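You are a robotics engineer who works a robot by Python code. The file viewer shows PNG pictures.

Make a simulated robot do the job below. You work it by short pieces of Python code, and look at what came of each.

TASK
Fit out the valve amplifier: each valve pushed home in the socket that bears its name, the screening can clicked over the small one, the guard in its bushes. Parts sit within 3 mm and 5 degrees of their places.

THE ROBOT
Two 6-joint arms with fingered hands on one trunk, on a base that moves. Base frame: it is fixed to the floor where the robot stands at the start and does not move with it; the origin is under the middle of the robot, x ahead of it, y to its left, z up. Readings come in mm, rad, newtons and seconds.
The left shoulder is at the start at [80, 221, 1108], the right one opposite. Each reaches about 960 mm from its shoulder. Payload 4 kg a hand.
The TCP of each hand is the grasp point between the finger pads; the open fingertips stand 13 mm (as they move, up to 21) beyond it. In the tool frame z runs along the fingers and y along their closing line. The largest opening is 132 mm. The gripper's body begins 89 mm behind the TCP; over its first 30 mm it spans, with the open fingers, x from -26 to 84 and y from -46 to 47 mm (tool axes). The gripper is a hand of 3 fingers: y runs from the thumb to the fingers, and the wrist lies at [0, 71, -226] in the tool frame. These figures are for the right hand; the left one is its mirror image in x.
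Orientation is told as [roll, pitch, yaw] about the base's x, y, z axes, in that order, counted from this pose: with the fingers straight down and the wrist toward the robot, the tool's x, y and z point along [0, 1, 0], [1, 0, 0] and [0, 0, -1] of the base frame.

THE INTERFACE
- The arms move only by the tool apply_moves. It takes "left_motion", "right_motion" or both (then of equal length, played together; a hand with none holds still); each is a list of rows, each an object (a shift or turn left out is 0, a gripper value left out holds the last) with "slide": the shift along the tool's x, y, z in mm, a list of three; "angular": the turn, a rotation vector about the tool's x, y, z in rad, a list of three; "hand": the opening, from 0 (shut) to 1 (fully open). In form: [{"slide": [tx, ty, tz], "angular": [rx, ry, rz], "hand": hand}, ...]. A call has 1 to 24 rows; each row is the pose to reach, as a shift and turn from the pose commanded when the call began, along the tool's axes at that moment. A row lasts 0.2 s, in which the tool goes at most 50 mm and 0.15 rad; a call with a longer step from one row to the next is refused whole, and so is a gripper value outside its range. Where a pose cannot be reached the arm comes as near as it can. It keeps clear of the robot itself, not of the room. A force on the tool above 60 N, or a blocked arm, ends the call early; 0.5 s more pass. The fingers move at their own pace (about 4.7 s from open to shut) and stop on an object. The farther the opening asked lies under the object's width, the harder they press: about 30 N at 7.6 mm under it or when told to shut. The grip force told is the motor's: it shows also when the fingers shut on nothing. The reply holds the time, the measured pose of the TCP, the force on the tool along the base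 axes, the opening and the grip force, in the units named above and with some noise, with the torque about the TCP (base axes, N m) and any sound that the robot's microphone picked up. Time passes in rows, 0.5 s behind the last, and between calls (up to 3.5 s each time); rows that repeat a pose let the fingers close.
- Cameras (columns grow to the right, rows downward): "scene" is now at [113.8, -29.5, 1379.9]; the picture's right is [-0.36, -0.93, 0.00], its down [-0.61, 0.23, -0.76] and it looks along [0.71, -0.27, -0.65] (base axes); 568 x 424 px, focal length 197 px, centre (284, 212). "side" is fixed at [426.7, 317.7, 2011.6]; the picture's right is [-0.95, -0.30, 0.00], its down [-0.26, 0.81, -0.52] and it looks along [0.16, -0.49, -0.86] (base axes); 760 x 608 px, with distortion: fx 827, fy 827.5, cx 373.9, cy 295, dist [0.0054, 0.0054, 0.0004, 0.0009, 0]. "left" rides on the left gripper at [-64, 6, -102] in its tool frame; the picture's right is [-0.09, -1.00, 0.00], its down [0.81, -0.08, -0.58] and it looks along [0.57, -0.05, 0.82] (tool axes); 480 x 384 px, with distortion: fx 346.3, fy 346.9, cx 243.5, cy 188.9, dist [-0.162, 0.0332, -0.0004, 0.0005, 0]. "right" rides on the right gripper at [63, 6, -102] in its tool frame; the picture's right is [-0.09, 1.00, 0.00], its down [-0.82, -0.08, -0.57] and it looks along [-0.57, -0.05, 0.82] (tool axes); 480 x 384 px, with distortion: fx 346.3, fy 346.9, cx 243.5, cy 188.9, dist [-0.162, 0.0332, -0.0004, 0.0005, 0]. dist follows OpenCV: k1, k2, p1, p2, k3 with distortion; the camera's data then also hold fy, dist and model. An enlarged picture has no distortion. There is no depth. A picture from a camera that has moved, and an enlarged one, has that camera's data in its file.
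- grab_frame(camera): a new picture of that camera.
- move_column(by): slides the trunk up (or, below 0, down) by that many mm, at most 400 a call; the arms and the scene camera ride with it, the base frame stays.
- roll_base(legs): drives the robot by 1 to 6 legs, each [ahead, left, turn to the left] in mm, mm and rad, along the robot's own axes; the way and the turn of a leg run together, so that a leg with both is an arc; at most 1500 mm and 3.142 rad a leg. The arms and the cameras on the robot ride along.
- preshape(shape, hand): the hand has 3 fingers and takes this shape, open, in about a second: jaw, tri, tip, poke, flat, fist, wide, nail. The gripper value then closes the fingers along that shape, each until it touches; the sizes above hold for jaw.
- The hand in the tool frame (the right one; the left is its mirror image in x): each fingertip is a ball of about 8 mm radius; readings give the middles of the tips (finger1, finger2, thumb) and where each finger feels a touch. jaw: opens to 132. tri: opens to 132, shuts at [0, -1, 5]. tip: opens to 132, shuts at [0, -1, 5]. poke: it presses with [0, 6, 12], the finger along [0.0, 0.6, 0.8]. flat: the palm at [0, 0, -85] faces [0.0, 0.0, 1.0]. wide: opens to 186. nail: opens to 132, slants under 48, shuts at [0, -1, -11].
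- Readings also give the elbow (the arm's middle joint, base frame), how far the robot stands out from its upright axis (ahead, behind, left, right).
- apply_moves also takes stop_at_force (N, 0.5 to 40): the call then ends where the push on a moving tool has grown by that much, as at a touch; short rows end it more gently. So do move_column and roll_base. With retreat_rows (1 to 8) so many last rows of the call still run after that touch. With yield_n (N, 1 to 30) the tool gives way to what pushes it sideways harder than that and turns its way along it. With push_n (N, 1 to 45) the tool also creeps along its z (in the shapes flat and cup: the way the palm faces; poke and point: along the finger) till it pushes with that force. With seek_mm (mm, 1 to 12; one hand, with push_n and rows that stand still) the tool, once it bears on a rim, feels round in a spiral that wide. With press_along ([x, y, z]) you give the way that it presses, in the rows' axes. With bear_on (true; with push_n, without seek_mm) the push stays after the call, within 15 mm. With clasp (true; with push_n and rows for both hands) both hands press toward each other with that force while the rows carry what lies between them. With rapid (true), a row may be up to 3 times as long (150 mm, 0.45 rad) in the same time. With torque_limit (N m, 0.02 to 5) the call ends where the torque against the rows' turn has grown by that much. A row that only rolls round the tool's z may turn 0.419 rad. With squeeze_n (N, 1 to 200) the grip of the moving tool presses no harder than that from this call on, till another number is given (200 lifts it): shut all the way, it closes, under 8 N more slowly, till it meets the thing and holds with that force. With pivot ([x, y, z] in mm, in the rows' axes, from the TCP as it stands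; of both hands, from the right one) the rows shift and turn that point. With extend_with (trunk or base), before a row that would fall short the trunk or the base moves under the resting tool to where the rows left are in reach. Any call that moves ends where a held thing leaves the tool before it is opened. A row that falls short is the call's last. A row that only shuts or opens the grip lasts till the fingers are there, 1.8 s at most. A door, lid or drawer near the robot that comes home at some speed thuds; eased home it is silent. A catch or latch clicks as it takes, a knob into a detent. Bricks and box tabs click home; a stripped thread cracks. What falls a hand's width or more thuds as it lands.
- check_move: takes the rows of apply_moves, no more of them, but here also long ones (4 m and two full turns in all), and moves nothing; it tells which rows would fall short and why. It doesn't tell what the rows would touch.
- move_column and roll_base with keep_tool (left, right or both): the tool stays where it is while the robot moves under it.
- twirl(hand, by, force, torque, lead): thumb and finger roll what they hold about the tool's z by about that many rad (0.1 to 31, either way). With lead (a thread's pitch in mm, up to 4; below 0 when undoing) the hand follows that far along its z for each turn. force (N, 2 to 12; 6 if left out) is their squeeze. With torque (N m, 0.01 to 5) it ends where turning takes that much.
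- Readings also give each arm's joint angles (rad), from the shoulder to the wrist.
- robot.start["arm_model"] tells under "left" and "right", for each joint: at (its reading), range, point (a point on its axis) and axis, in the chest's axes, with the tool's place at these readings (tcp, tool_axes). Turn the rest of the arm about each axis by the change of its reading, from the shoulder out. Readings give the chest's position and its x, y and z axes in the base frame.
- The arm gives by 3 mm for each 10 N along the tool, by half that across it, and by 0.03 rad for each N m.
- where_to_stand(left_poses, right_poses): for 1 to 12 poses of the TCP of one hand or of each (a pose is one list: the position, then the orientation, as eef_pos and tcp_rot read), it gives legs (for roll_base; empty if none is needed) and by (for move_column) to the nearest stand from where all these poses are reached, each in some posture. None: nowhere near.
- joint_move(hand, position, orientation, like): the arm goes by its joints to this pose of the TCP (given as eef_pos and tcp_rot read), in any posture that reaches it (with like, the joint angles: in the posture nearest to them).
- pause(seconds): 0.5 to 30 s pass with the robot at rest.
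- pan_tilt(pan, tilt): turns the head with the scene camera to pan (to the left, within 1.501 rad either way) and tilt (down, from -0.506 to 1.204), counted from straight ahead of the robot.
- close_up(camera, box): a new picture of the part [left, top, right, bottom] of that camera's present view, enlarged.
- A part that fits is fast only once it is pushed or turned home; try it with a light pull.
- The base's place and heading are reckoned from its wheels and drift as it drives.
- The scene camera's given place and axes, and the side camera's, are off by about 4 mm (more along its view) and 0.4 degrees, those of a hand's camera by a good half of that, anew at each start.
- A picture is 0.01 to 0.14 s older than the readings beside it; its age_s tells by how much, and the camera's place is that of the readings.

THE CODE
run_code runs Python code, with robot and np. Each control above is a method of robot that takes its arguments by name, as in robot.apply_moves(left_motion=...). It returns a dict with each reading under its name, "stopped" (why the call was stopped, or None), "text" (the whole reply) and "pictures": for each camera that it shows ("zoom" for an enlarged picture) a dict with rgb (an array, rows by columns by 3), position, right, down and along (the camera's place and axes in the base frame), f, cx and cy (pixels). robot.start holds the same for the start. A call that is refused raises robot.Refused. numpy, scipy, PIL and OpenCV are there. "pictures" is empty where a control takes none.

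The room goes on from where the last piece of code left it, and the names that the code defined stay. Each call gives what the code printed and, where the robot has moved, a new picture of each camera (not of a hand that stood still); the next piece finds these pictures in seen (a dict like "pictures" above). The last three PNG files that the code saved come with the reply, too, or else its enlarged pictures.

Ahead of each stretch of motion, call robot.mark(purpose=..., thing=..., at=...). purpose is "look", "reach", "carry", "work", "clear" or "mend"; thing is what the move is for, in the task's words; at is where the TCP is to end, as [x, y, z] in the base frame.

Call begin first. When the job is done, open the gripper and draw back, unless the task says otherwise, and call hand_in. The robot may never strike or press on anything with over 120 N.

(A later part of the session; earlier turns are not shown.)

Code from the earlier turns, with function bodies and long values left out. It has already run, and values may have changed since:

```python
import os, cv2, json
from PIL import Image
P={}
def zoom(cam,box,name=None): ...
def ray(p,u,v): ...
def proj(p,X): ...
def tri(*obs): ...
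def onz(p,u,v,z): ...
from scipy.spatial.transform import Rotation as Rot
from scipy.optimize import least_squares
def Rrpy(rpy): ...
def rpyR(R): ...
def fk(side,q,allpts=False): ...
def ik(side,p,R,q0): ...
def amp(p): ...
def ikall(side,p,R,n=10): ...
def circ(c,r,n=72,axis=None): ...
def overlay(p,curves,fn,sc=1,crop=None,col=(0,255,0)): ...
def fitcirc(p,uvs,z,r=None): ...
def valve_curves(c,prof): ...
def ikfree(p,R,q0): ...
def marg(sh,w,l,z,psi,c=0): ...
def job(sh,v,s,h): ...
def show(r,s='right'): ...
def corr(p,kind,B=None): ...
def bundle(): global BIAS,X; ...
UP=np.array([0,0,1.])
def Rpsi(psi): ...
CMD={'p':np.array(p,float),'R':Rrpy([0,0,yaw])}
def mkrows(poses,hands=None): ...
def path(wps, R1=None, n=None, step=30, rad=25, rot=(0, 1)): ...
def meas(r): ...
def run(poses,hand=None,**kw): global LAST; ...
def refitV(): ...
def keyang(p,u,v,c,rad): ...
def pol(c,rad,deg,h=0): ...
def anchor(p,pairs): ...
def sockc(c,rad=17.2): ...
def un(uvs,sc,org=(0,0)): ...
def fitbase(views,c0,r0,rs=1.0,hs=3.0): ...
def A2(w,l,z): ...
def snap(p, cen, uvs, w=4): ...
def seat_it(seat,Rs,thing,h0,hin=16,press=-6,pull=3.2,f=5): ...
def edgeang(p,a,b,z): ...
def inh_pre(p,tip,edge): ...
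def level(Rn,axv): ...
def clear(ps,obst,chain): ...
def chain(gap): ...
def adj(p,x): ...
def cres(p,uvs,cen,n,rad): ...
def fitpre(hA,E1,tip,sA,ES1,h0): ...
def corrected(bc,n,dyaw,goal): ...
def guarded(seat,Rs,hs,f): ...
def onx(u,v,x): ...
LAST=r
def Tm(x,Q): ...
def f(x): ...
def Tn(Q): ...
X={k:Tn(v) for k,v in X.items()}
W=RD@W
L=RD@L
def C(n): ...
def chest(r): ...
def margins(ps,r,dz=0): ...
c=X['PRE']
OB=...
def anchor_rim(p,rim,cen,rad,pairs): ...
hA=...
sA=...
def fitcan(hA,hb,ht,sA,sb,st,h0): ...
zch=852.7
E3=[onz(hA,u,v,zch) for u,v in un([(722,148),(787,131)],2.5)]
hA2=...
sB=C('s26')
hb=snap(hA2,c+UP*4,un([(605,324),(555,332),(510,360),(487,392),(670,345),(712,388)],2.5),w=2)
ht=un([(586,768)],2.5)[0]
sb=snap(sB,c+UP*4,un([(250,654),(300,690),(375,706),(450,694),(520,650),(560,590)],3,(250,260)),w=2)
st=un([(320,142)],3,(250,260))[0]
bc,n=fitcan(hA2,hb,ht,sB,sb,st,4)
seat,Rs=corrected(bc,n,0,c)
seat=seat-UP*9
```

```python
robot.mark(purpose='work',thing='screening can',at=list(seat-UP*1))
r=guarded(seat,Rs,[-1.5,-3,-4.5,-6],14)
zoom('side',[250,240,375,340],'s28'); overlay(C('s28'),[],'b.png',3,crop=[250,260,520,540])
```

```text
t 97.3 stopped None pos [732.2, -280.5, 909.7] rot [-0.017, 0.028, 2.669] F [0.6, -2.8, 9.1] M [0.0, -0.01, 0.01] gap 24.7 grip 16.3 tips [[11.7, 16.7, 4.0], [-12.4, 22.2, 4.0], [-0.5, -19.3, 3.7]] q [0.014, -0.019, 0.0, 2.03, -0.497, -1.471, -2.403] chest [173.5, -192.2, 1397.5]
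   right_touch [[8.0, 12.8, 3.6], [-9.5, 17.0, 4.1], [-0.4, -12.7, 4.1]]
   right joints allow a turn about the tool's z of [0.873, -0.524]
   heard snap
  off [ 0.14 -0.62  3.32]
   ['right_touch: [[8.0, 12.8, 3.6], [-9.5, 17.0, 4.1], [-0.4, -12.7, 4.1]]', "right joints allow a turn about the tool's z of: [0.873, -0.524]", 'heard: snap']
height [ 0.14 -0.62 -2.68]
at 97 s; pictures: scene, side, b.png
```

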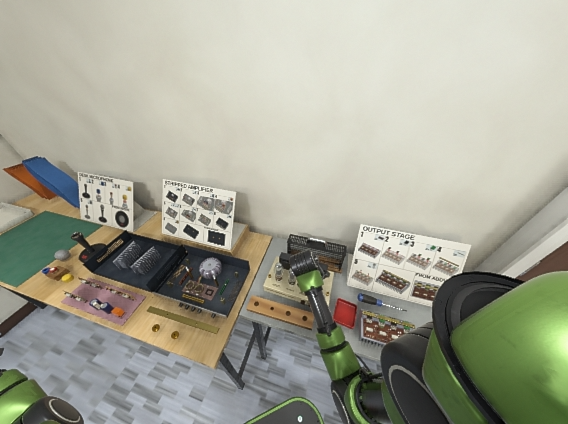

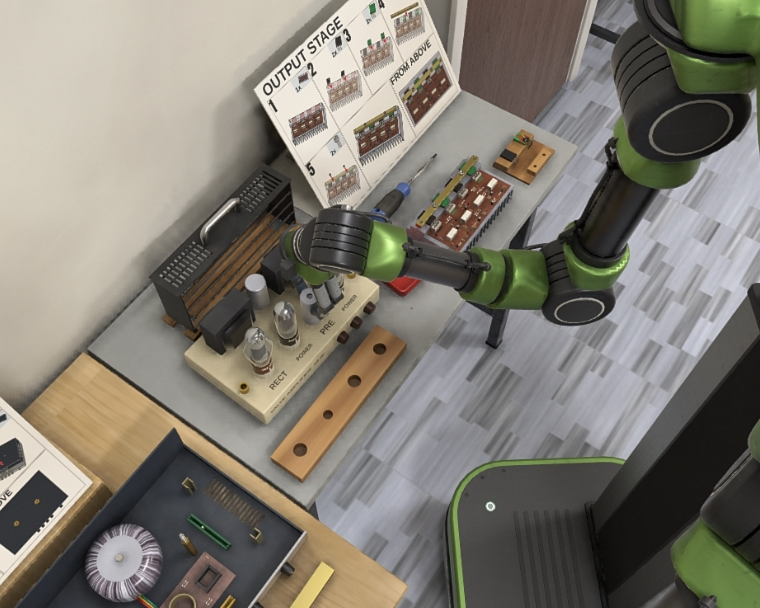

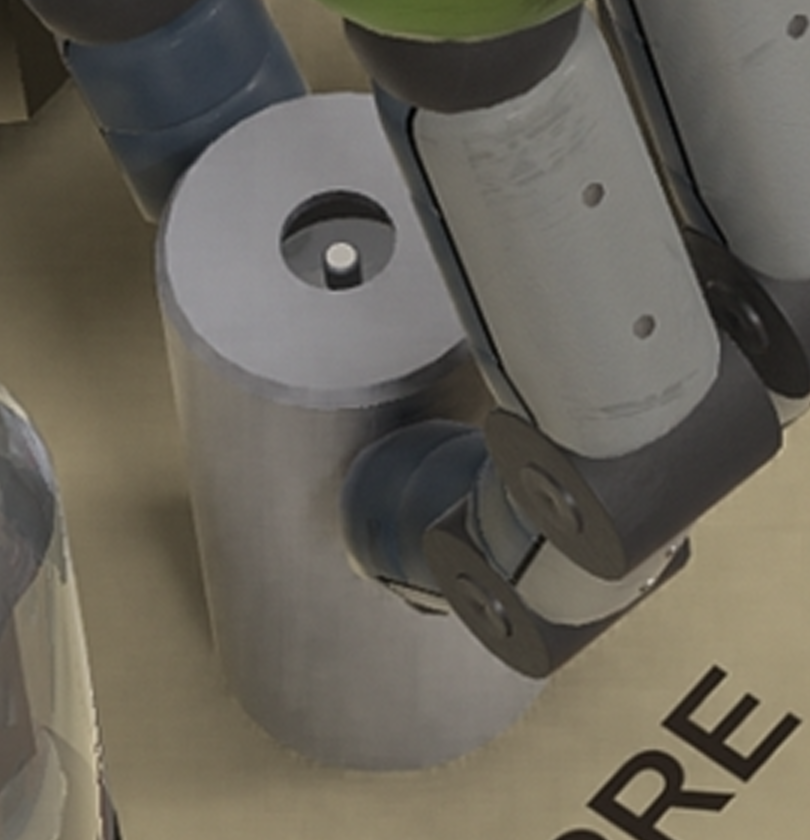

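```python
r=run([(seat+UP*h,Rs) for h in [-3,-.3,1.3]]); print('height',meas(r)[0]-seat)
zoom('side',[250,240,375,340],'s29')
print('can picture change',np.abs(cv2.GaussianBlur(P['s29']['rgb'][320:360,340:385].astype(float)-P['s28']['rgb'][320:360,340:385],(3,3),0)).mean(), np.abs(cv2.GaussianBlur(P['s27']['rgb'][320:360,340:385].astype(float)-P['s28']['rgb'][320:360,340:385],(3,3),0)).mean())
gC=np.mean([X[k] for k in ('gFL','gBL','gFR','gBR')],0); gl=(X['gFL']+X['gBL']-X['gFR']-X['gBR'])/2; gl[2]=0; print(amp(gC),np.linalg.norm(gl)); gl/=np.linalg.norm(gl); gw=np.cross(gl,UP); gpsi=np.degrees(np.arctan2(gw@L,gw@W)); print(gpsi)
f1=fitcirc(C('s_guardR'),[(275,342),(285,350),(297,352),(310,346),(317,335)],937.3); f2=fitcirc(C('s_guardR'),[(78,540),(88,549),(100,551),(113,546),(121,533)],937.3); print([( (f_[0]-gC)@gw,(f_[0]-gC)@gl,f_[1]) for f_ in (f1,f2)])
def onplane(p,u,v,p0,nn): o,d=ray(p,u,v); return o+d*((p0-o)@nn)/(d@nn)
print('bar edges z',[onplane(C('s_guardR'),u,v,gC,gw)[2] for u,v in [(170,352),(203,382)]],[onplane(C('c0_back'),u,v,gC,gw)[2] for u,v in [(335,53),(335,68)]])
pin=onplane(C('s_guardL'),444,434,gC,gw); print('pin tip',(pin-gC)@gl,pin[2])
ft=onplane(C('s_guardL'),519,476,gC+gl*136,gl); print('side plate foot',(ft-gC)@gw,ft[2]); ft=onplane(C('s_guardL'),352,367,gC+gl*136,gl); print((ft-gC)@gw,ft[2])
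overlay(C('s_can'),[],'a.png',4,crop=[520,140,760,350]); overlay(C('s_guardR'),[],'b.png',3,crop=[430,200,700,500])
```

```text
t 98.2 stopped None pos [732.1, -281.4, 911.3] rot [-0.013, 0.024, 2.669] F [1.0, -0.5, -1.6] M [-0.01, 0.03, 0.01] gap 23.9 grip 11.4 tips [[11.7, 16.7, 4.0], [-12.4, 22.2, 4.0], [-0.5, -19.3, 3.7]] q [0.014, -0.019, 0.0, 2.037, -0.497, -1.48, -2.407] chest [175.4, -192.6, 1397.3]
   right_touch [[6.9, 12.6, 4.9], [-10.0, 16.2, 3.9], [-0.3, -12.7, 3.9]]
   right joints allow a turn about the tool's z of [0.873, -0.524]
  off [ 0.04 -1.52 -2.38]
   ['right_touch: [[6.9, 12.6, 4.9], [-10.0, 16.2, 3.9], [-0.3, -12.7, 3.9]]', "right joints allow a turn about the tool's z of: [0.873, -0.524]"]
height [ 0.04 -1.52 -1.08]
can picture change 2.326064814814815 9.31960648148148
[186.9  -38.08 937.3 ] 279.65176171822156
2.5445851334177743
[(np.float64(0.2727655976528431), np.float64(-39.97028238237004), np.float64(5.793640079016144)), (np.float64(0.5015631942333085), np.float64(39.33456558040128), np.float64(5.717080694763144))]
bar edges z [np.float64(975.331221394377), np.float64(953.9082905181365)] [np.float64(973.4189416818028), np.float64(960.984757791199)]
pin tip 134.25678222596855 805.541328047794
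side plate foot -32.07553254094783 817.537932628152
29.648117463026512 815.5753819178069
at 98 s; pictures: scene, side, a.png, b.png
```

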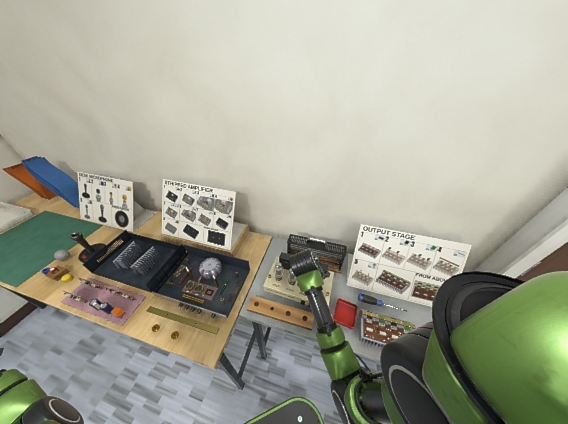

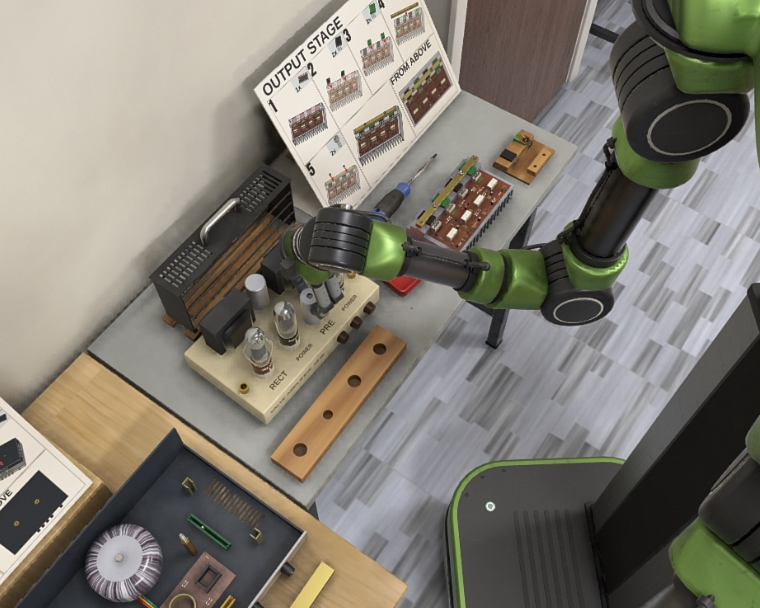

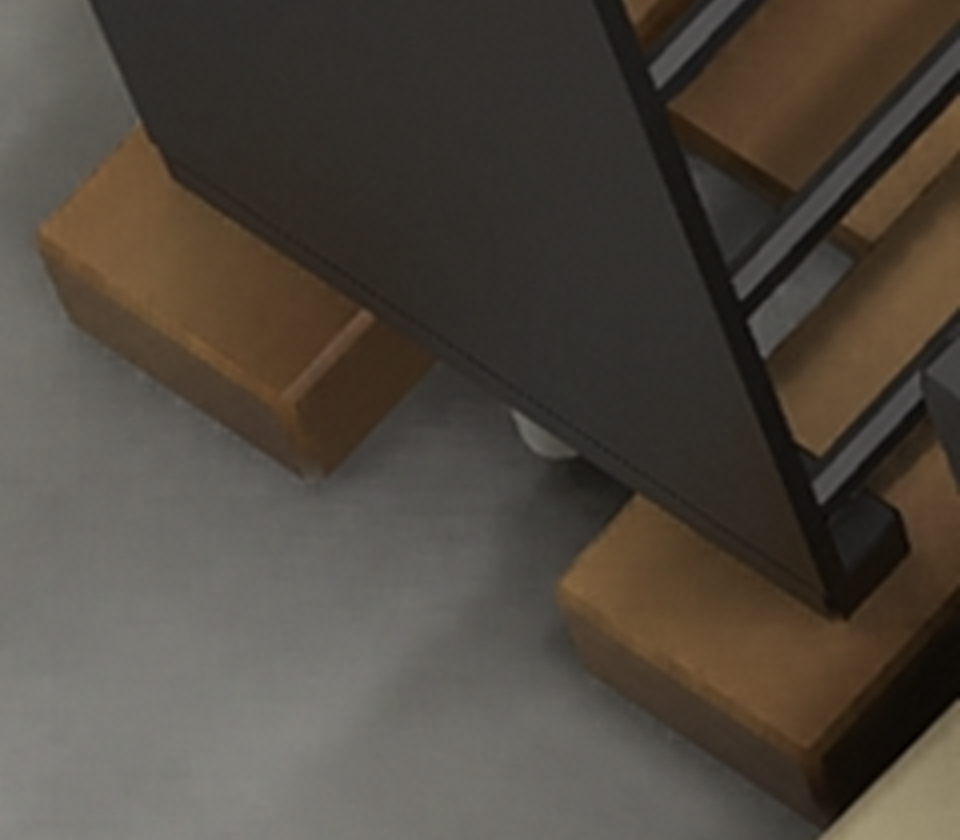

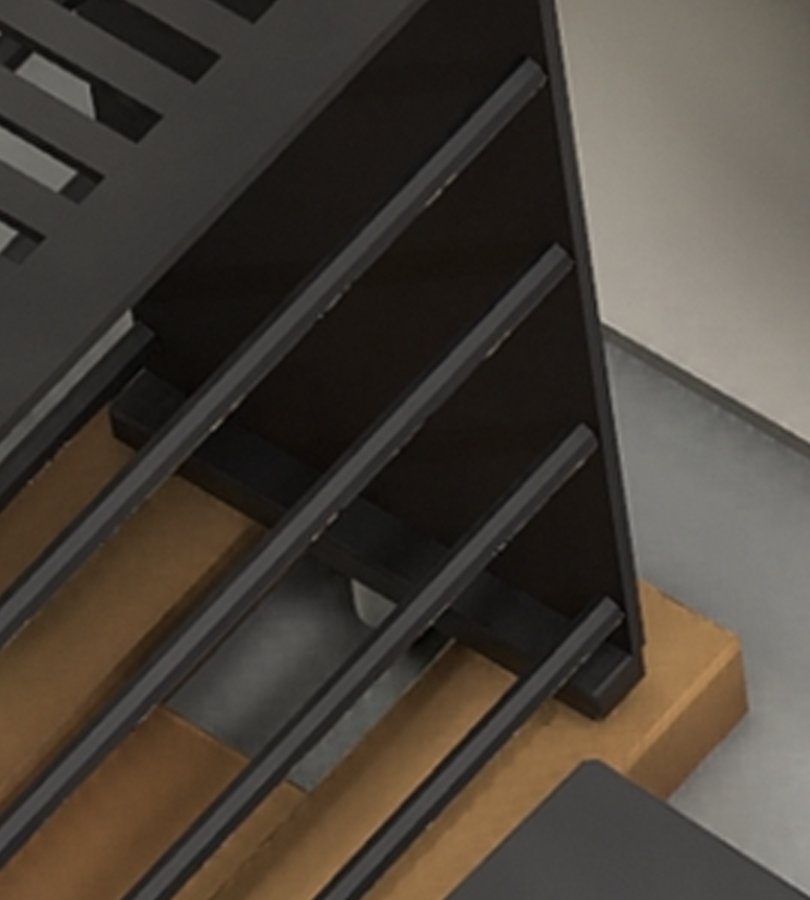

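```python
robot.mark(purpose='clear',thing='screening can',at=list(seat+UP*45))
s0_=seat-UP*.7
r=run([(s0_,Rs)]*3+[(s0_+UP*h,Rs) for h in (3,10,24,45)],hand=44/132)
Rg=Rpsi(180+gpsi); bar=gC.copy(); bar[2]=966; g=bar+UP*3.2-Rg@[-1,-.8,0]
robot.mark(purpose='reach',thing='guard',at=list(g))
a=CMD['p'].copy(); a[2]=1005; b=g.copy(); b[2]=1008
ps=path([a+W*25,b,g],Rg,n=13,rot=(.15,.8),rad=22)
OBh={'POW1':OB['POW1'],'POW2':OB['POW2']}; OBh.update({f'bar{i}':(bar+gl*i,6,972) for i in (-12,0,12)})
cl=clear(ps,OBh,chain(44)); mg=margins(ps,LAST); print(cl,min(mg))
if min(cl.values())>6 and min(mg)[0]>.03:
    r=run(ps,hand=40/132)
    zoom('right',[100,40,390,272],'h30_v'); zoom('side',[130,130,320,350],'s30')
```

```text
t 100.1 stopped None pos [732.0, -281.0, 955.8] rot [-0.015, 0.024, 2.669] F [-0.1, -1.0, -1.1] M [-0.03, 0.0, 0.02] gap 45.5 grip 0.1 tips [[12.3, 29.8, 5.2], [-12.4, 29.7, 4.2], [0.2, -31.6, 4.2]] q [0.014, 0.03, 0.0, 2.122, -0.496, -1.597, -2.47] chest [175.0, -192.3, 1397.4]
   right joints allow a turn about the tool's z of [0.698, -0.524]
  off [-0.06 -1.12 -0.88]
   ["right joints allow a turn about the tool's z of: [0.698, -0.524]"]
{'POW1': 21.1, 'POW2': 27.0, 'bar-12': 15.8, 'bar0': 14.2, 'bar12': 15.8} (0.18, 5)
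t 103.1 stopped None pos [905.4, -349.6, 966.2] rot [0.001, -0.003, 2.845] F [0.2, 0.0, -0.7] M [0.02, 0.03, 0.02] gap 40.1 grip 0.1 tips [[12.7, 28.2, 5.3], [-11.4, 28.1, 5.6], [-0.7, -29.5, 4.4]] q [0.279, 0.426, 0.0, 1.618, -0.243, -1.388, -2.798] chest [175.9, -192.6, 1397.4]
   right joints allow a turn about the tool's z of [1.396, -0.175]
  off [-0.09 -2.83 -3.  ]
   ["right joints allow a turn about the tool's z of: [1.396, -0.175]"]
at 103 s; pictures: scene, right, side, 161_zoom.png, 162_zoom.png
```

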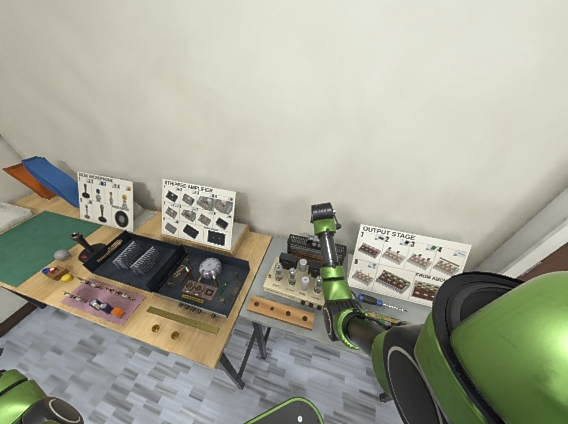

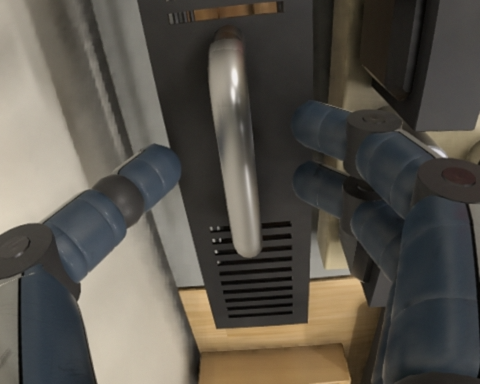

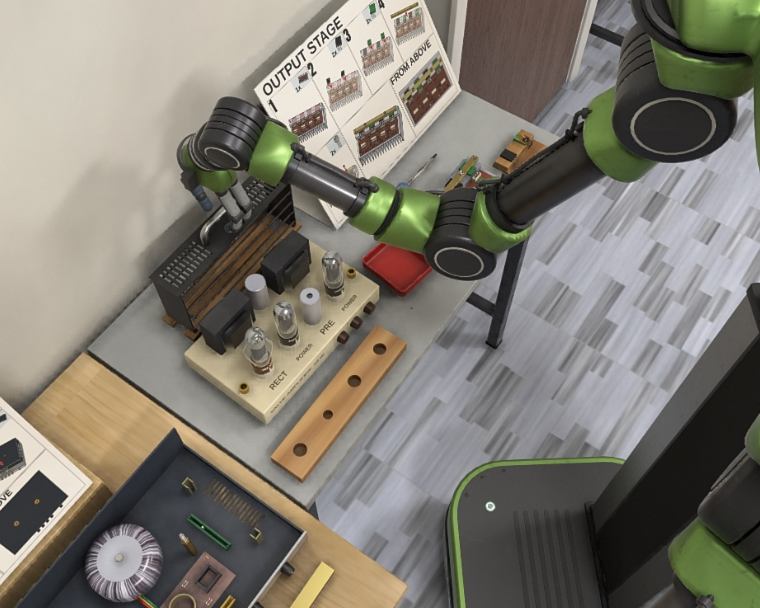

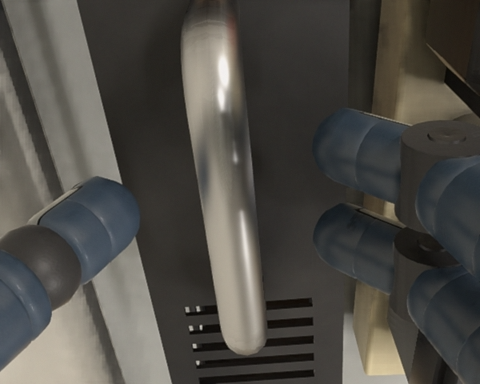

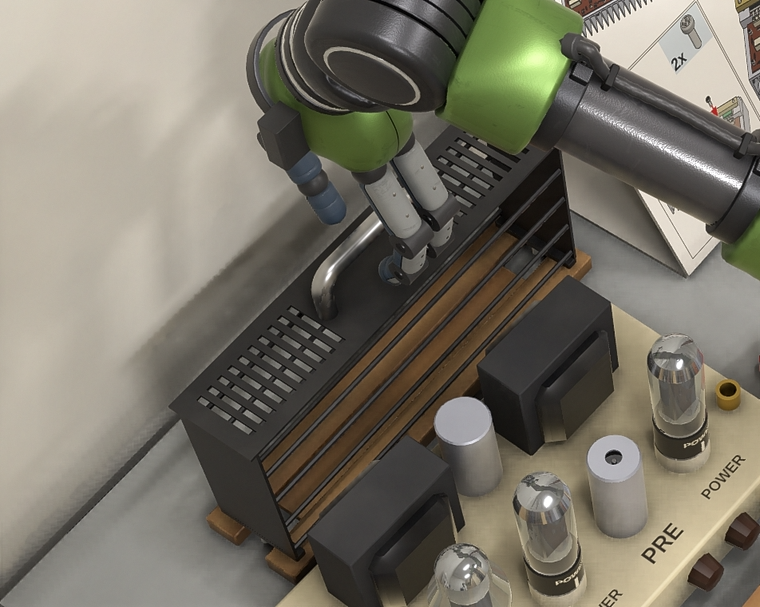

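```python
zoom('right',[155,0,300,70],'h30_a'); zoom('right',[195,210,330,340],'h30_b')
def G3(w,l,h=0): return gC+gw*w+gl*l+UP*h
sl=[onz(C('s_guardR'),u,v,937.3)-gC for u,v in [(377,347),(137,594),(15,520),(560,159),(443,92)]]+[onz(C('s_guardL'),u,v,937.3)-gC for u,v in [(296,120),(419,198)]]
print([(round(a_@gw,1),round(a_@gl,1)) for a_ in sl].__repr__().replace('np.float64',''))
cur=[G3(w_,l_) for w_ in (-22,22) for l_ in (-52,52,126)]+[X['gFL'],X['gBL'],circ(G3(0,-40),5.8)]
overlay(C('h30_a'),cur,'a.png',2); overlay(C('h30_b'),cur,'b.png',2)
```

```text
[((-20.4), (-49.3)), ((-20.3), (48.3)), ((21.4), (48.8)), ((-20.5), (-127.8)), ((20.9), (-127.9)), ((21.3), (127.1)), ((-20.4), (126.7))]
at 103 s; pictures: a.png, b.png
```

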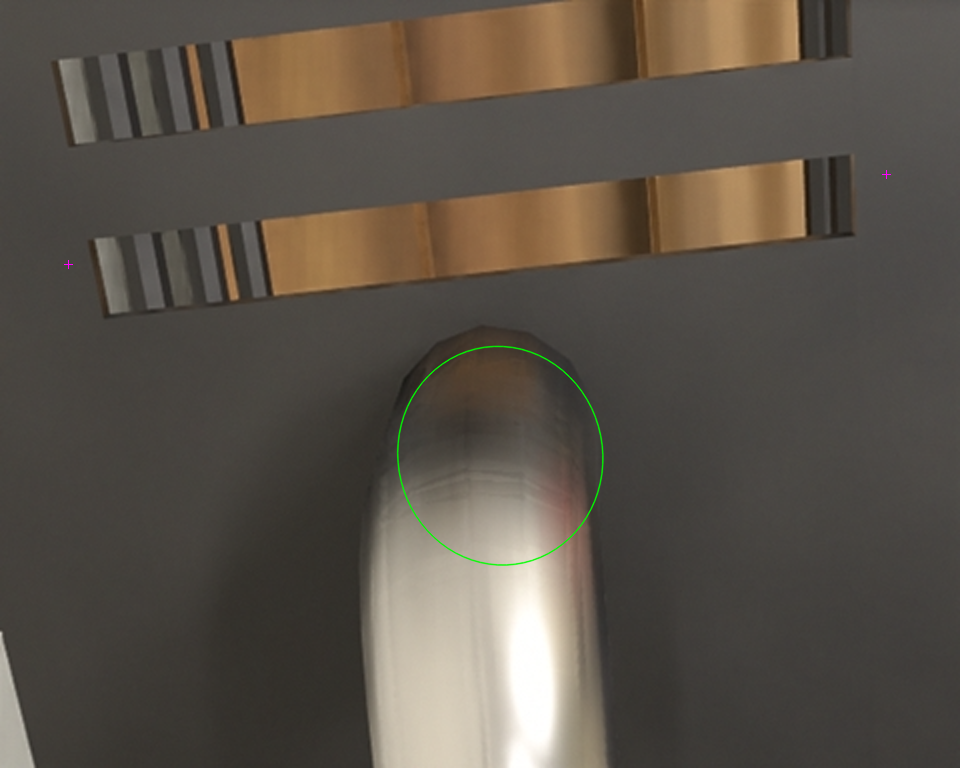

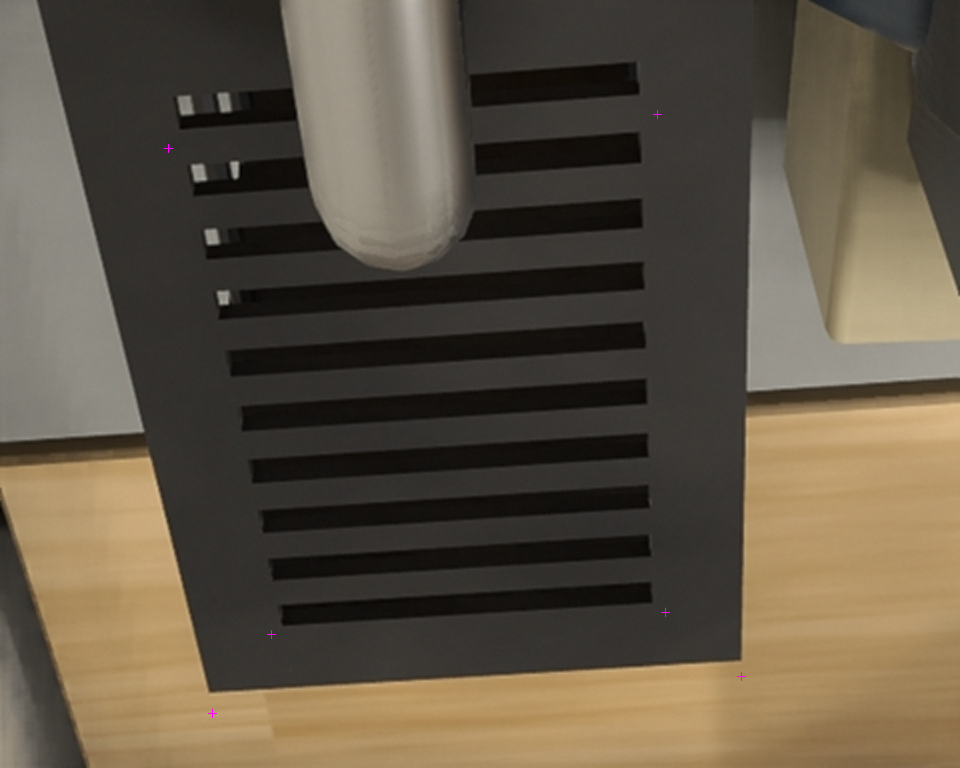

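```python
GM=np.array([[20.85,-48.8,0],[-20.85,-48.8,0],[20.85,48.8,0],[-20.85,48.8,0],[20.85,127.3,0],[-20.85,127.3,0],[30.9,139.8,0],[-30.9,139.8,0]])
def guard_pose(pa,pb_,uvs,t0,R0_,extra=None):
    def f(x):
        Rr=Rot.from_rotvec(x[3:]).as_matrix()@R0_; Q=t0+x[:3]+GM@Rr.T
        res=[(proj(pa if i<2 else pb_,Q[i])[0]-uvs[i]) for i in range(8) if uvs[i] is not None]
        if extra: res+=[(proj(p_,t0+x[:3]+Rr@m_)[0]-uv)/sg for p_,m_,uv,sg in extra]
        return np.concatenate(res)
    s=least_squares(f,np.zeros(6)); print('max res',np.abs(s.fun).max()); return t0+s.x[:3],Rot.from_rotvec(s.x[3:]).as_matrix()@R0_
RG0=np.stack([gw,gl,UP],1)
uv30=un([(104,319),(856,236),(173,96),(638,62),(282,626),(652,601),(209,692),(741,660)],2)
tg,Rgd=guard_pose(C('h30_a'),C('h30_b'),uv30,gC,RG0); print(RG0.T@(tg-gC),np.degrees(Rot.from_matrix(RG0.T@Rgd).as_rotvec()))
pp,RR=meas(LAST); print('bar in hand',RR.T@(tg+Rgd@[0,0,28.5]-pp),'dir',RR.T@Rgd[:,1])
q=C('h30_v')
for z in (27,28.5,30): print(z,np.linalg.norm(onz(q,202,200,tg[2]+z)-onz(q,256,195,tg[2]+z)))
H30=(RR.T@(tg-pp),RR.T@Rgd)
```

```text
max res 2.4152606999534854
[ 0.3  -0.05 -3.09] [ 0.33 -0.41  0.08]
bar in hand [-3.53 -0.17  3.48] dir [-1.    0.01 -0.01]
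27 12.304604812569943
28.5 12.13092832047434
30 11.957251828378629
at 103 s; pictures: none, as the robot has not moved
```

```python
g=g+Rg@[-2.6,0,0]+UP*1.5
r=run([(g,Rg)]*2,hand=[.24,0],squeeze_n=30)
zoom('right',[155,0,300,70],'h31_a'); zoom('right',[195,210,330,340],'h31_b')
Image.fromarray(cv2.resize(np.hstack([P['h31_a']['rgb'],P['h31_b']['rgb']]),None,fx=1.5,fy=1.5,interpolation=cv2.INTER_CUBIC)).save('a.png')
```

```text
t 105.7 stopped None pos [907.1, -347.1, 969.8] rot [0.001, -0.003, 2.845] F [0.1, 0.0, 0.4] M [-0.03, 0.01, -0.01] gap 7.4 grip 30.1 tips [[12.3, 10.8, 5.4], [-11.5, 10.8, 4.9], [-0.2, -11.5, 2.7]] q [0.274, 0.429, 0.0, 1.62, -0.246, -1.393, -2.794] chest [176.9, -192.6, 1398.5]
   right_touch [[12.1, 5.6, 4.2], [-11.9, 6.9, 4.4], [0.1, -6.0, 2.9]]
   right joints allow a turn about the tool's z of [1.396, -0.175]
  off [ 0.86 -2.82 -0.9 ]
   ['right_touch: [[12.1, 5.6, 4.2], [-11.9, 6.9, 4.4], [0.1, -6.0, 2.9]]', "right joints allow a turn about the tool's z of: [1.396, -0.175]"]
at 106 s; pictures: scene, right, side, a.png
```

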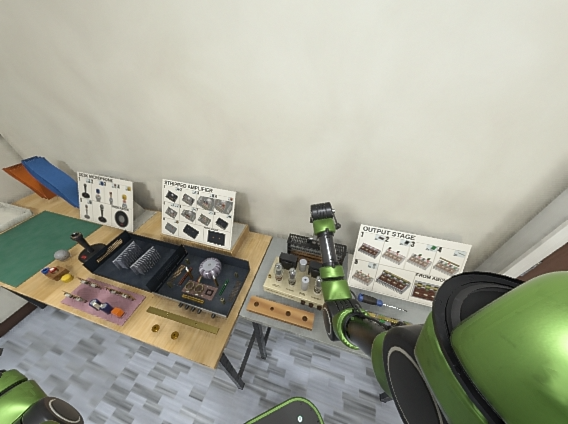

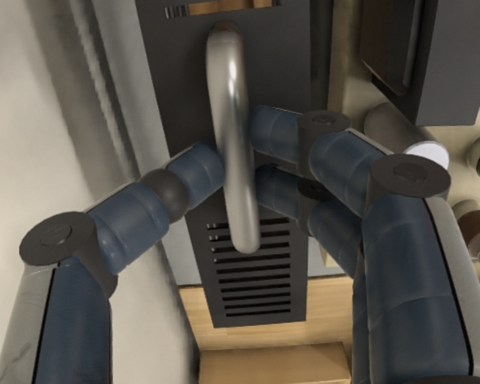

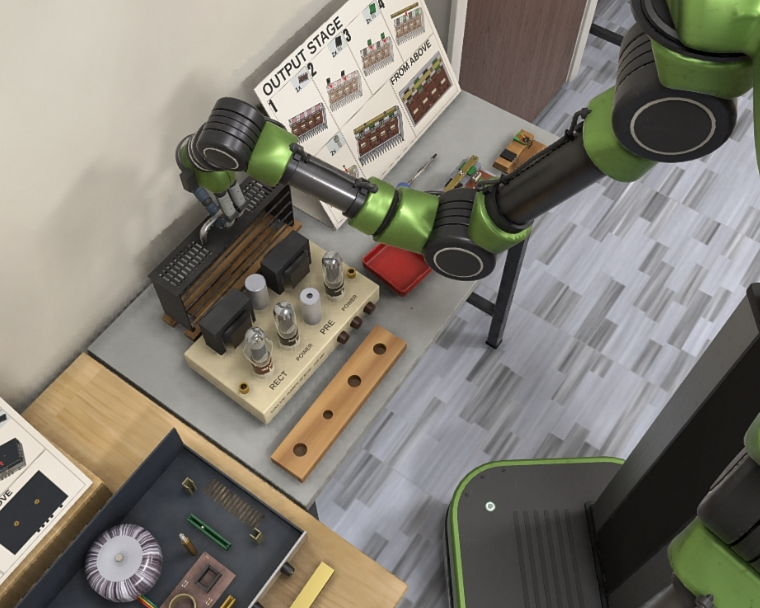

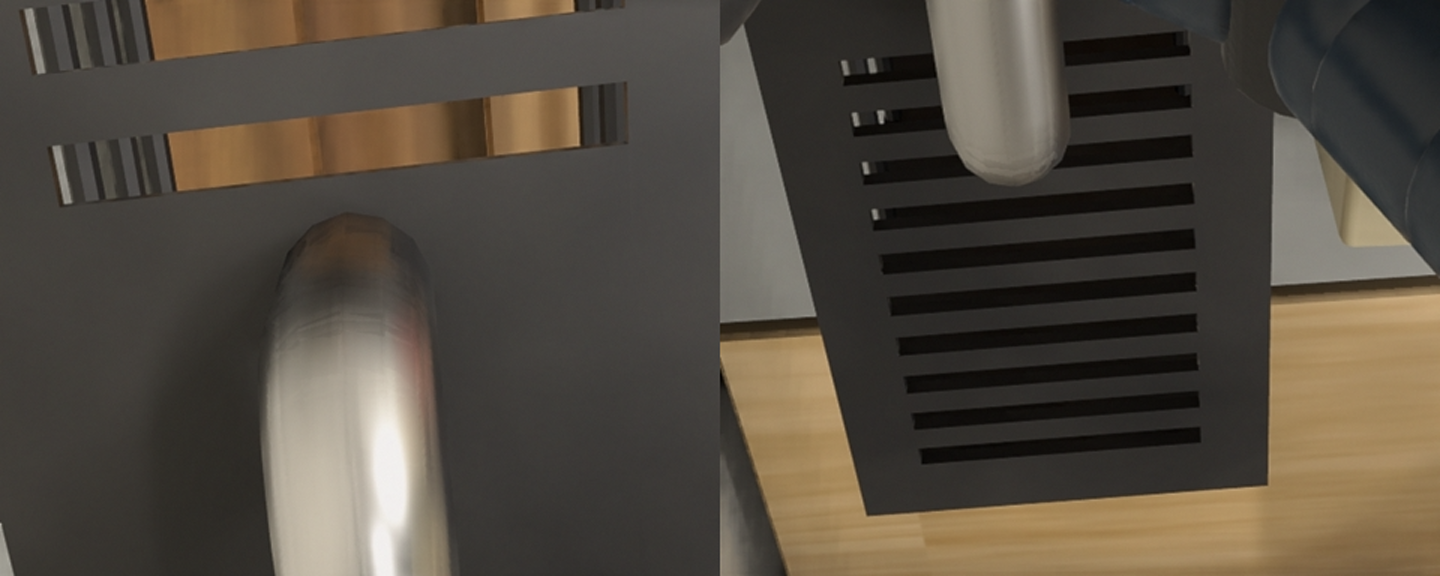

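```python
robot.mark(purpose='carry',thing='guard',at=list(A2(0,0,1021)))
r=run([(g+UP*h,Rg) for h in (2,6,12,19,24)])
zoom('right',[155,0,300,70],'h32_a'); zoom('right',[195,210,330,340],'h32_b'); zoom('side',[110,245,235,345],'s32')
Image.fromarray(cv2.resize(np.hstack([P['h32_a']['rgb'],P['h32_b']['rgb']]),None,fx=1.5,fy=1.5,interpolation=cv2.INTER_CUBIC)).save('a.png'); overlay(C('s32'),[],'b.png')
```

```text
t 107.5 stopped None pos [905.9, -345.0, 993.6] rot [0.001, -0.003, 2.845] F [-0.7, 0.2, -2.6] M [-0.01, 0.03, 0.0] gap 7.4 grip 30.1 tips [[12.3, 10.8, 5.4], [-11.5, 10.8, 4.9], [-0.2, -11.5, 2.7]] q [0.274, 0.454, 0.0, 1.656, -0.244, -1.452, -2.81] chest [176.9, -192.5, 1398.5]
   right_touch [[11.2, 6.1, 4.3], [-11.2, 5.1, 4.4], [-0.5, -5.3, 2.9]]
   right joints allow a turn about the tool's z of [1.222, -0.175]
  off [-0.34 -0.72 -1.1 ]
   ['right_touch: [[11.2, 6.1, 4.3], [-11.2, 5.1, 4.4], [-0.5, -5.3, 2.9]]', "right joints allow a turn about the tool's z of: [1.222, -0.175]"]
at 108 s; pictures: scene, right, side, a.png, b.png
```

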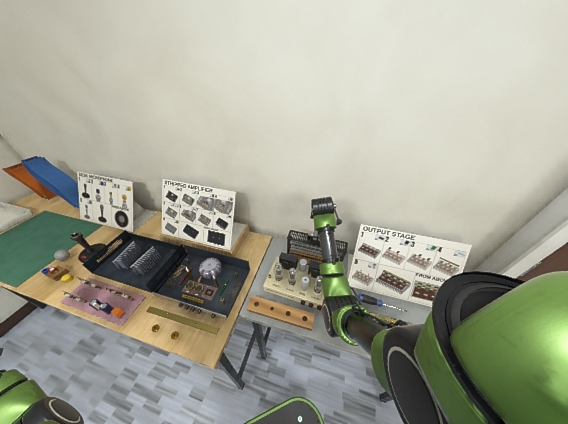

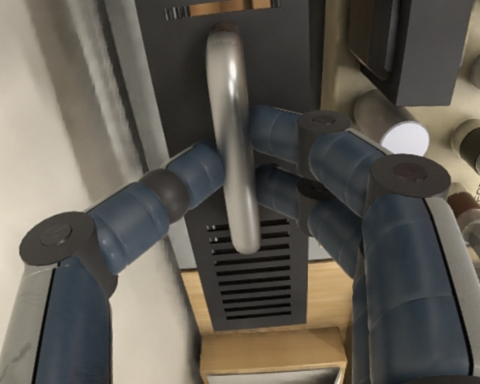

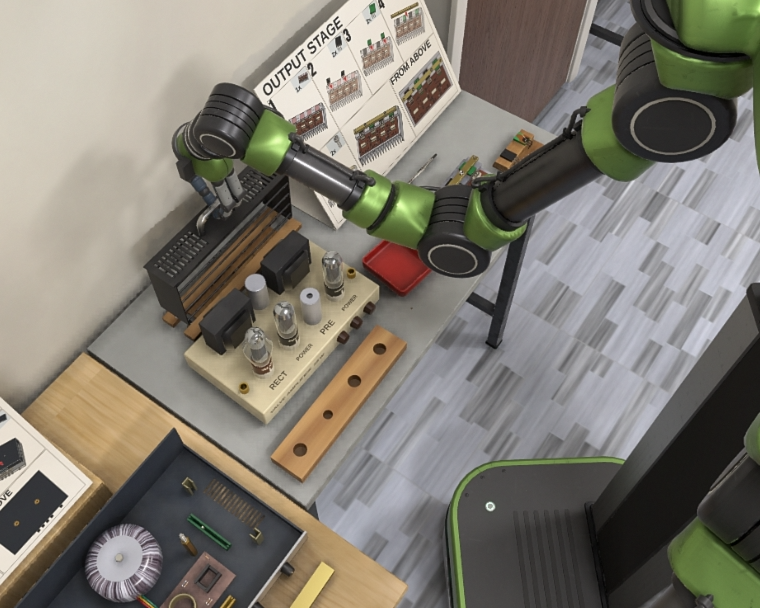

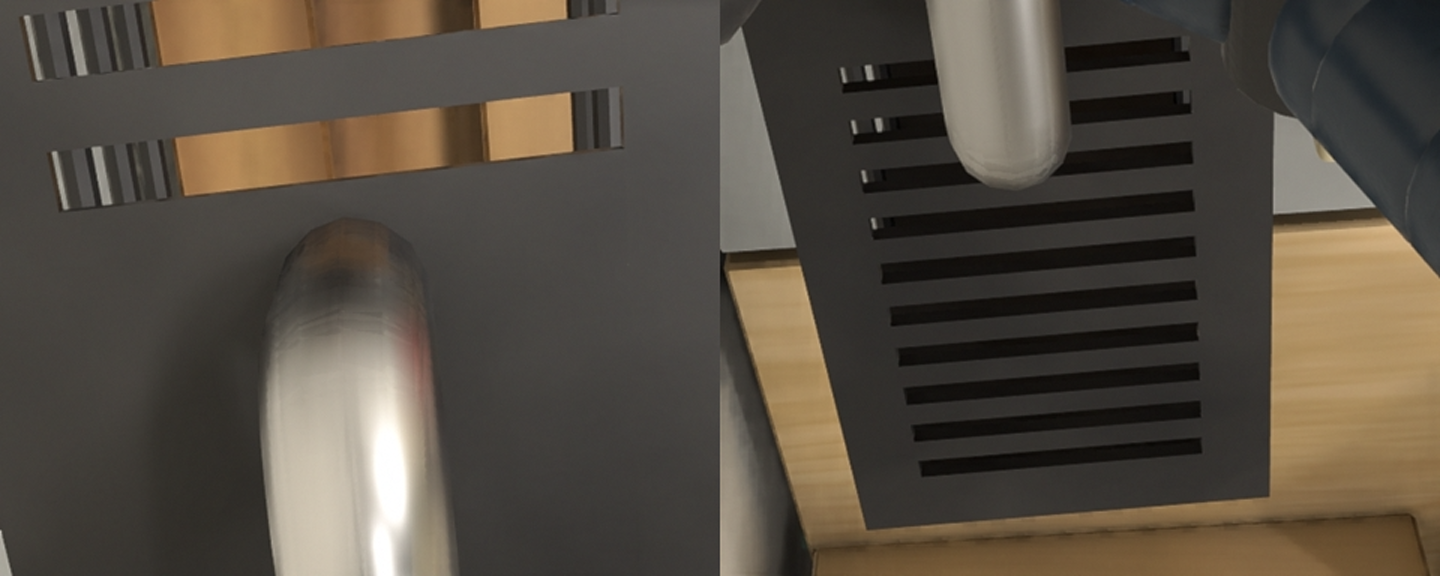

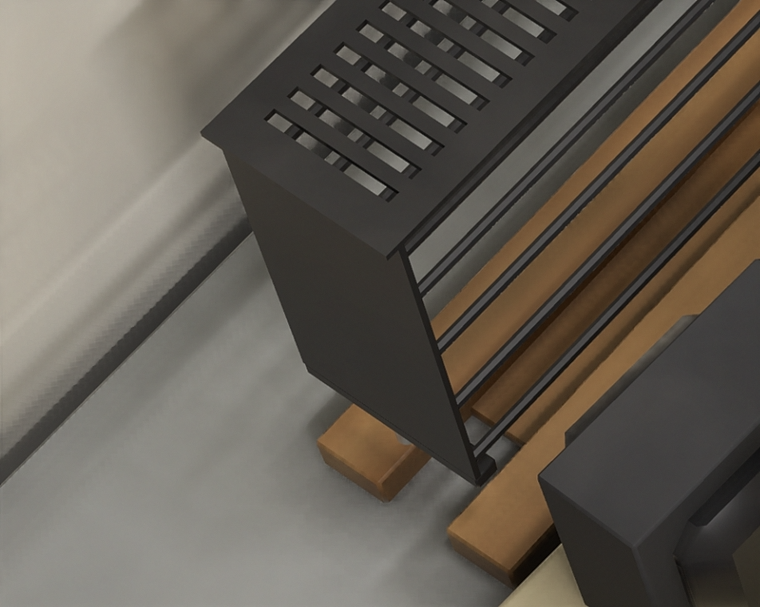

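```python
fr=un([(643,676)],3,(430,200))[0]
def f(x): return np.concatenate([proj(C('s_guardL'),G3(-x[0],x[1],x[2]))[0]-(519,476),proj(C('s_guardL'),G3(x[0],x[1],x[2]))[0]-(352,367),proj(C('s_guardR'),G3(-x[0],-x[1],x[2]))[0]-fr])
s=least_squares(f,[31,136,-122]); print(s.x,s.fun); FW,FL_,FH=s.x
o_=(-480,0)
uv32=un([(59,212),(624,148)],1.5)+un([(837,67),(1189,37),(921,478),(1202,453),(866,530),(1269,496)],1.5,o_)
q=C('s32'); ex=[(q,np.array(m_),uv,1.) for m_,uv in [((-30.9,139.8,0),(389,256)),((30.9,139.8,0),(201,132)),((-FW,FL_,FH),(479,486)),((FW,FL_,FH),(309,374))]]
# hand camera correction found at the rest pose
def handfix(n):
    q=C(n); Rc=np.stack([q['right'],q['down'],q['along']],1); q['position']=q['position']+Rc@HF[0]; q['right'],q['down'],q['along']=(Rc@HF[1]).T; return q
q0=C('h30_b'); Rc=np.stack([q0['right'],q0['down'],q0['along']],1); D=RG0@Rgd.T; HF=(Rc.T@(gC+D@(q0['position']-tg)-q0['position']),Rc.T@D@Rc); print(HF[0])
t2,R2=guard_pose(handfix('h32_a'),handfix('h32_b'),uv32,gC+UP*24,RG0); print('hand only',RG0.T@(t2-gC),np.degrees(Rot.from_matrix(RG0.T@R2).as_rotvec()))
t2,R2=guard_pose(handfix('h32_a'),handfix('h32_b'),uv32,gC+UP*24,RG0,ex); print('both',RG0.T@(t2-gC),np.degrees(Rot.from_matrix(RG0.T@R2).as_rotvec()))
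p_before=meas(LAST)[0]
r=robot.move_column(by=150); LAST=r; show(r)
dlt=meas(r)[0]-p_before; print(dlt)
```

```text
[  30.47  135.28 -123.32] [-0.03  1.07  0.99 -0.81  0.11 -0.61]
[-0.49  2.74 -2.38]
max res 2.773657262951126
hand only [ 1.2   2.01 27.02] [ 0.93 -1.41 -0.13]
max res 6.628808093865018
both [ 1.13  1.77 27.52] [ 0.76 -1.33 -0.03]
t 109.8 stopped None pos [905.5, -346.8, 1141.8] rot [0.001, -0.003, 2.845] F [-0.7, 0.3, -2.9] M [-0.03, 0.01, -0.04] gap 7.6 grip 29.9 tips [[12.3, 10.8, 5.4], [-11.5, 10.8, 4.9], [-0.2, -11.5, 2.7]] q [0.274, 0.45, 0.0, 1.658, -0.244, -1.45, -2.81] chest [177.8, -192.1, 1548.5]
   right_touch [[12.3, 6.2, 4.3], [-10.9, 5.7, 3.4], [0.7, -5.4, 2.7]]
[ -0.4  -1.8 148.2]
at 110 s; pictures: scene, right, left, side
```

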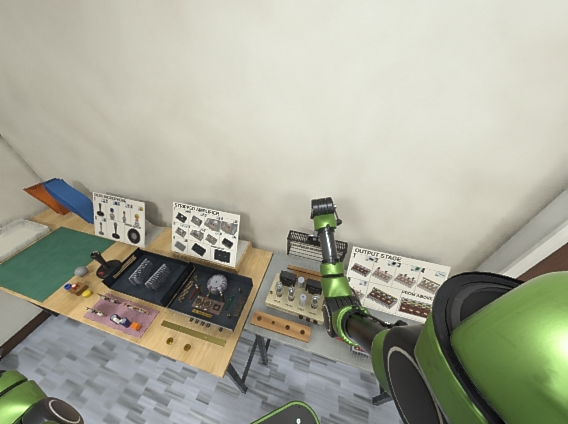

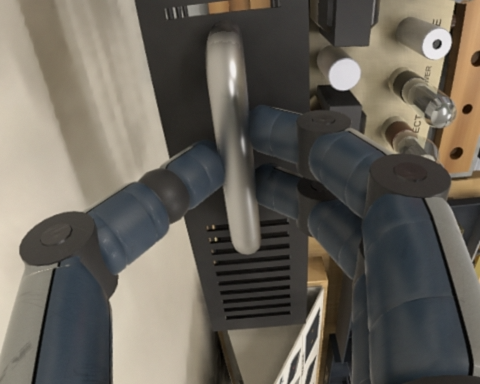

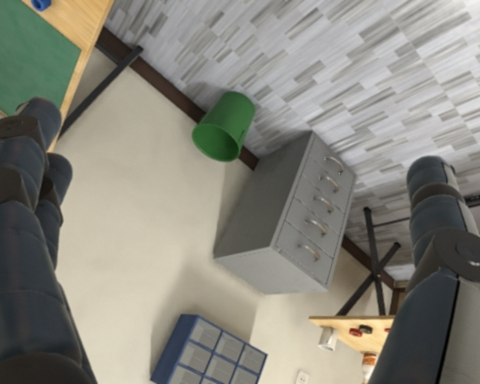

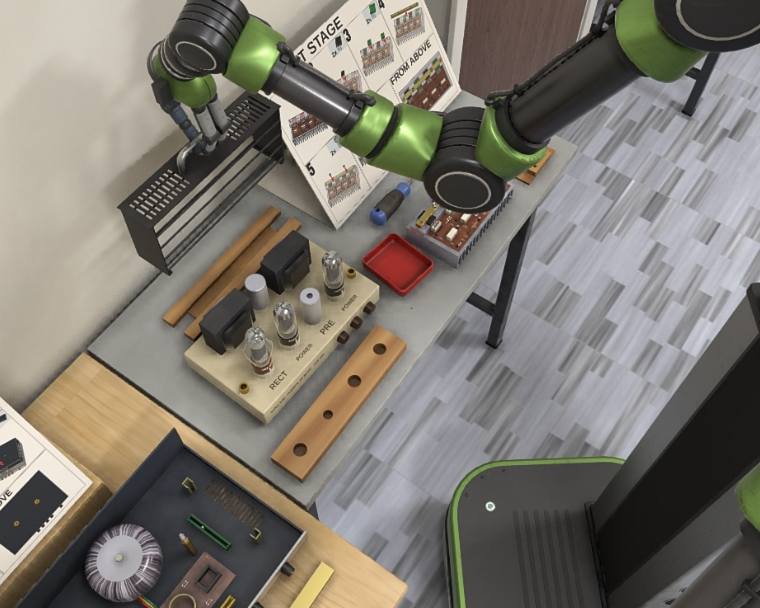

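```python
CMD['p']=CMD['p']+UP*150; t3=t2+UP*150
BC=(X['bushL']+X['bushR'])/2; bl=X['bushL']-X['bushR']; bl[2]=0; bl/=np.linalg.norm(bl); RB=np.stack([np.cross(bl,UP),bl,UP],1); print(amp(BC))
def guard_goal(t,Rr,ztop,gain=1.):
    D=Rot.from_rotvec(gain*Rot.from_matrix(RB@Rr.T).as_rotvec()).as_matrix(); return np.r_[BC[:2],ztop]+D@(CMD['p']-t),D@CMD['R']
tgt,Rs=guard_goal(t3,R2,t3[2]+2)
ps=path([tgt],Rs,n=12); mg=margins(ps,LAST); print(mg, 'foot z',t3[2]+FH)
if min(mg)[0]>.03:
    r=run(ps)
    zoom('right',[155,0,300,70],'h33_a'); zoom('right',[195,210,330,340],'h33_b'); zoom('side',[180,170,400,400],'s33'); zoom('scene',[255,245,349,315],'c33')
    Image.fromarray(cv2.resize(np.hstack([P['h33_a']['rgb'],P['h33_b']['rgb']]),None,fx=1.5,fy=1.5,interpolation=cv2.INTER_CUBIC)).save('a.png'); overlay(C('s33'),[],'b.png',1.5); overlay(C('c33'),[],'c.png',2)
```

```text
[  0.45  -0.04 865.49]
[(0.2, 5), (0.21, 5), (0.22, 5), (0.24, 5), (0.26, 5), (0.28, 5), (0.3, 5), (0.33, 5), (0.33, 4), (0.31, 4), (0.3, 4), (0.29, 4)] foot z 991.5022337695531
t 112.6 stopped None pos [741.9, -247.7, 1147.1] rot [0.015, -0.02, 2.81] F [-0.7, -0.4, -3.4] M [-0.03, 0.01, -0.02] gap 7.4 grip 29.4 tips [[12.3, 10.8, 5.4], [-11.5, 10.8, 4.9], [-0.2, -11.5, 2.7]] q [-0.03, 0.152, 0.0, 2.119, -0.442, -1.717, -2.611] chest [176.3, -190.9, 1548.2]
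   right_touch [[12.0, 6.0, 3.7], [-10.7, 5.8, 4.5], [0.0, -6.0, 2.5]]
   right joints allow a turn about the tool's z of [0.524, -0.349]
  off [0.16 0.71 0.36]
   ['right_touch: [[12.0, 6.0, 3.7], [-10.7, 5.8, 4.5], [0.0, -6.0, 2.5]]', "right joints allow a turn about the tool's z of: [0.524, -0.349]"]
at 113 s; pictures: scene, right, side, a.png, b.png, c.png
```

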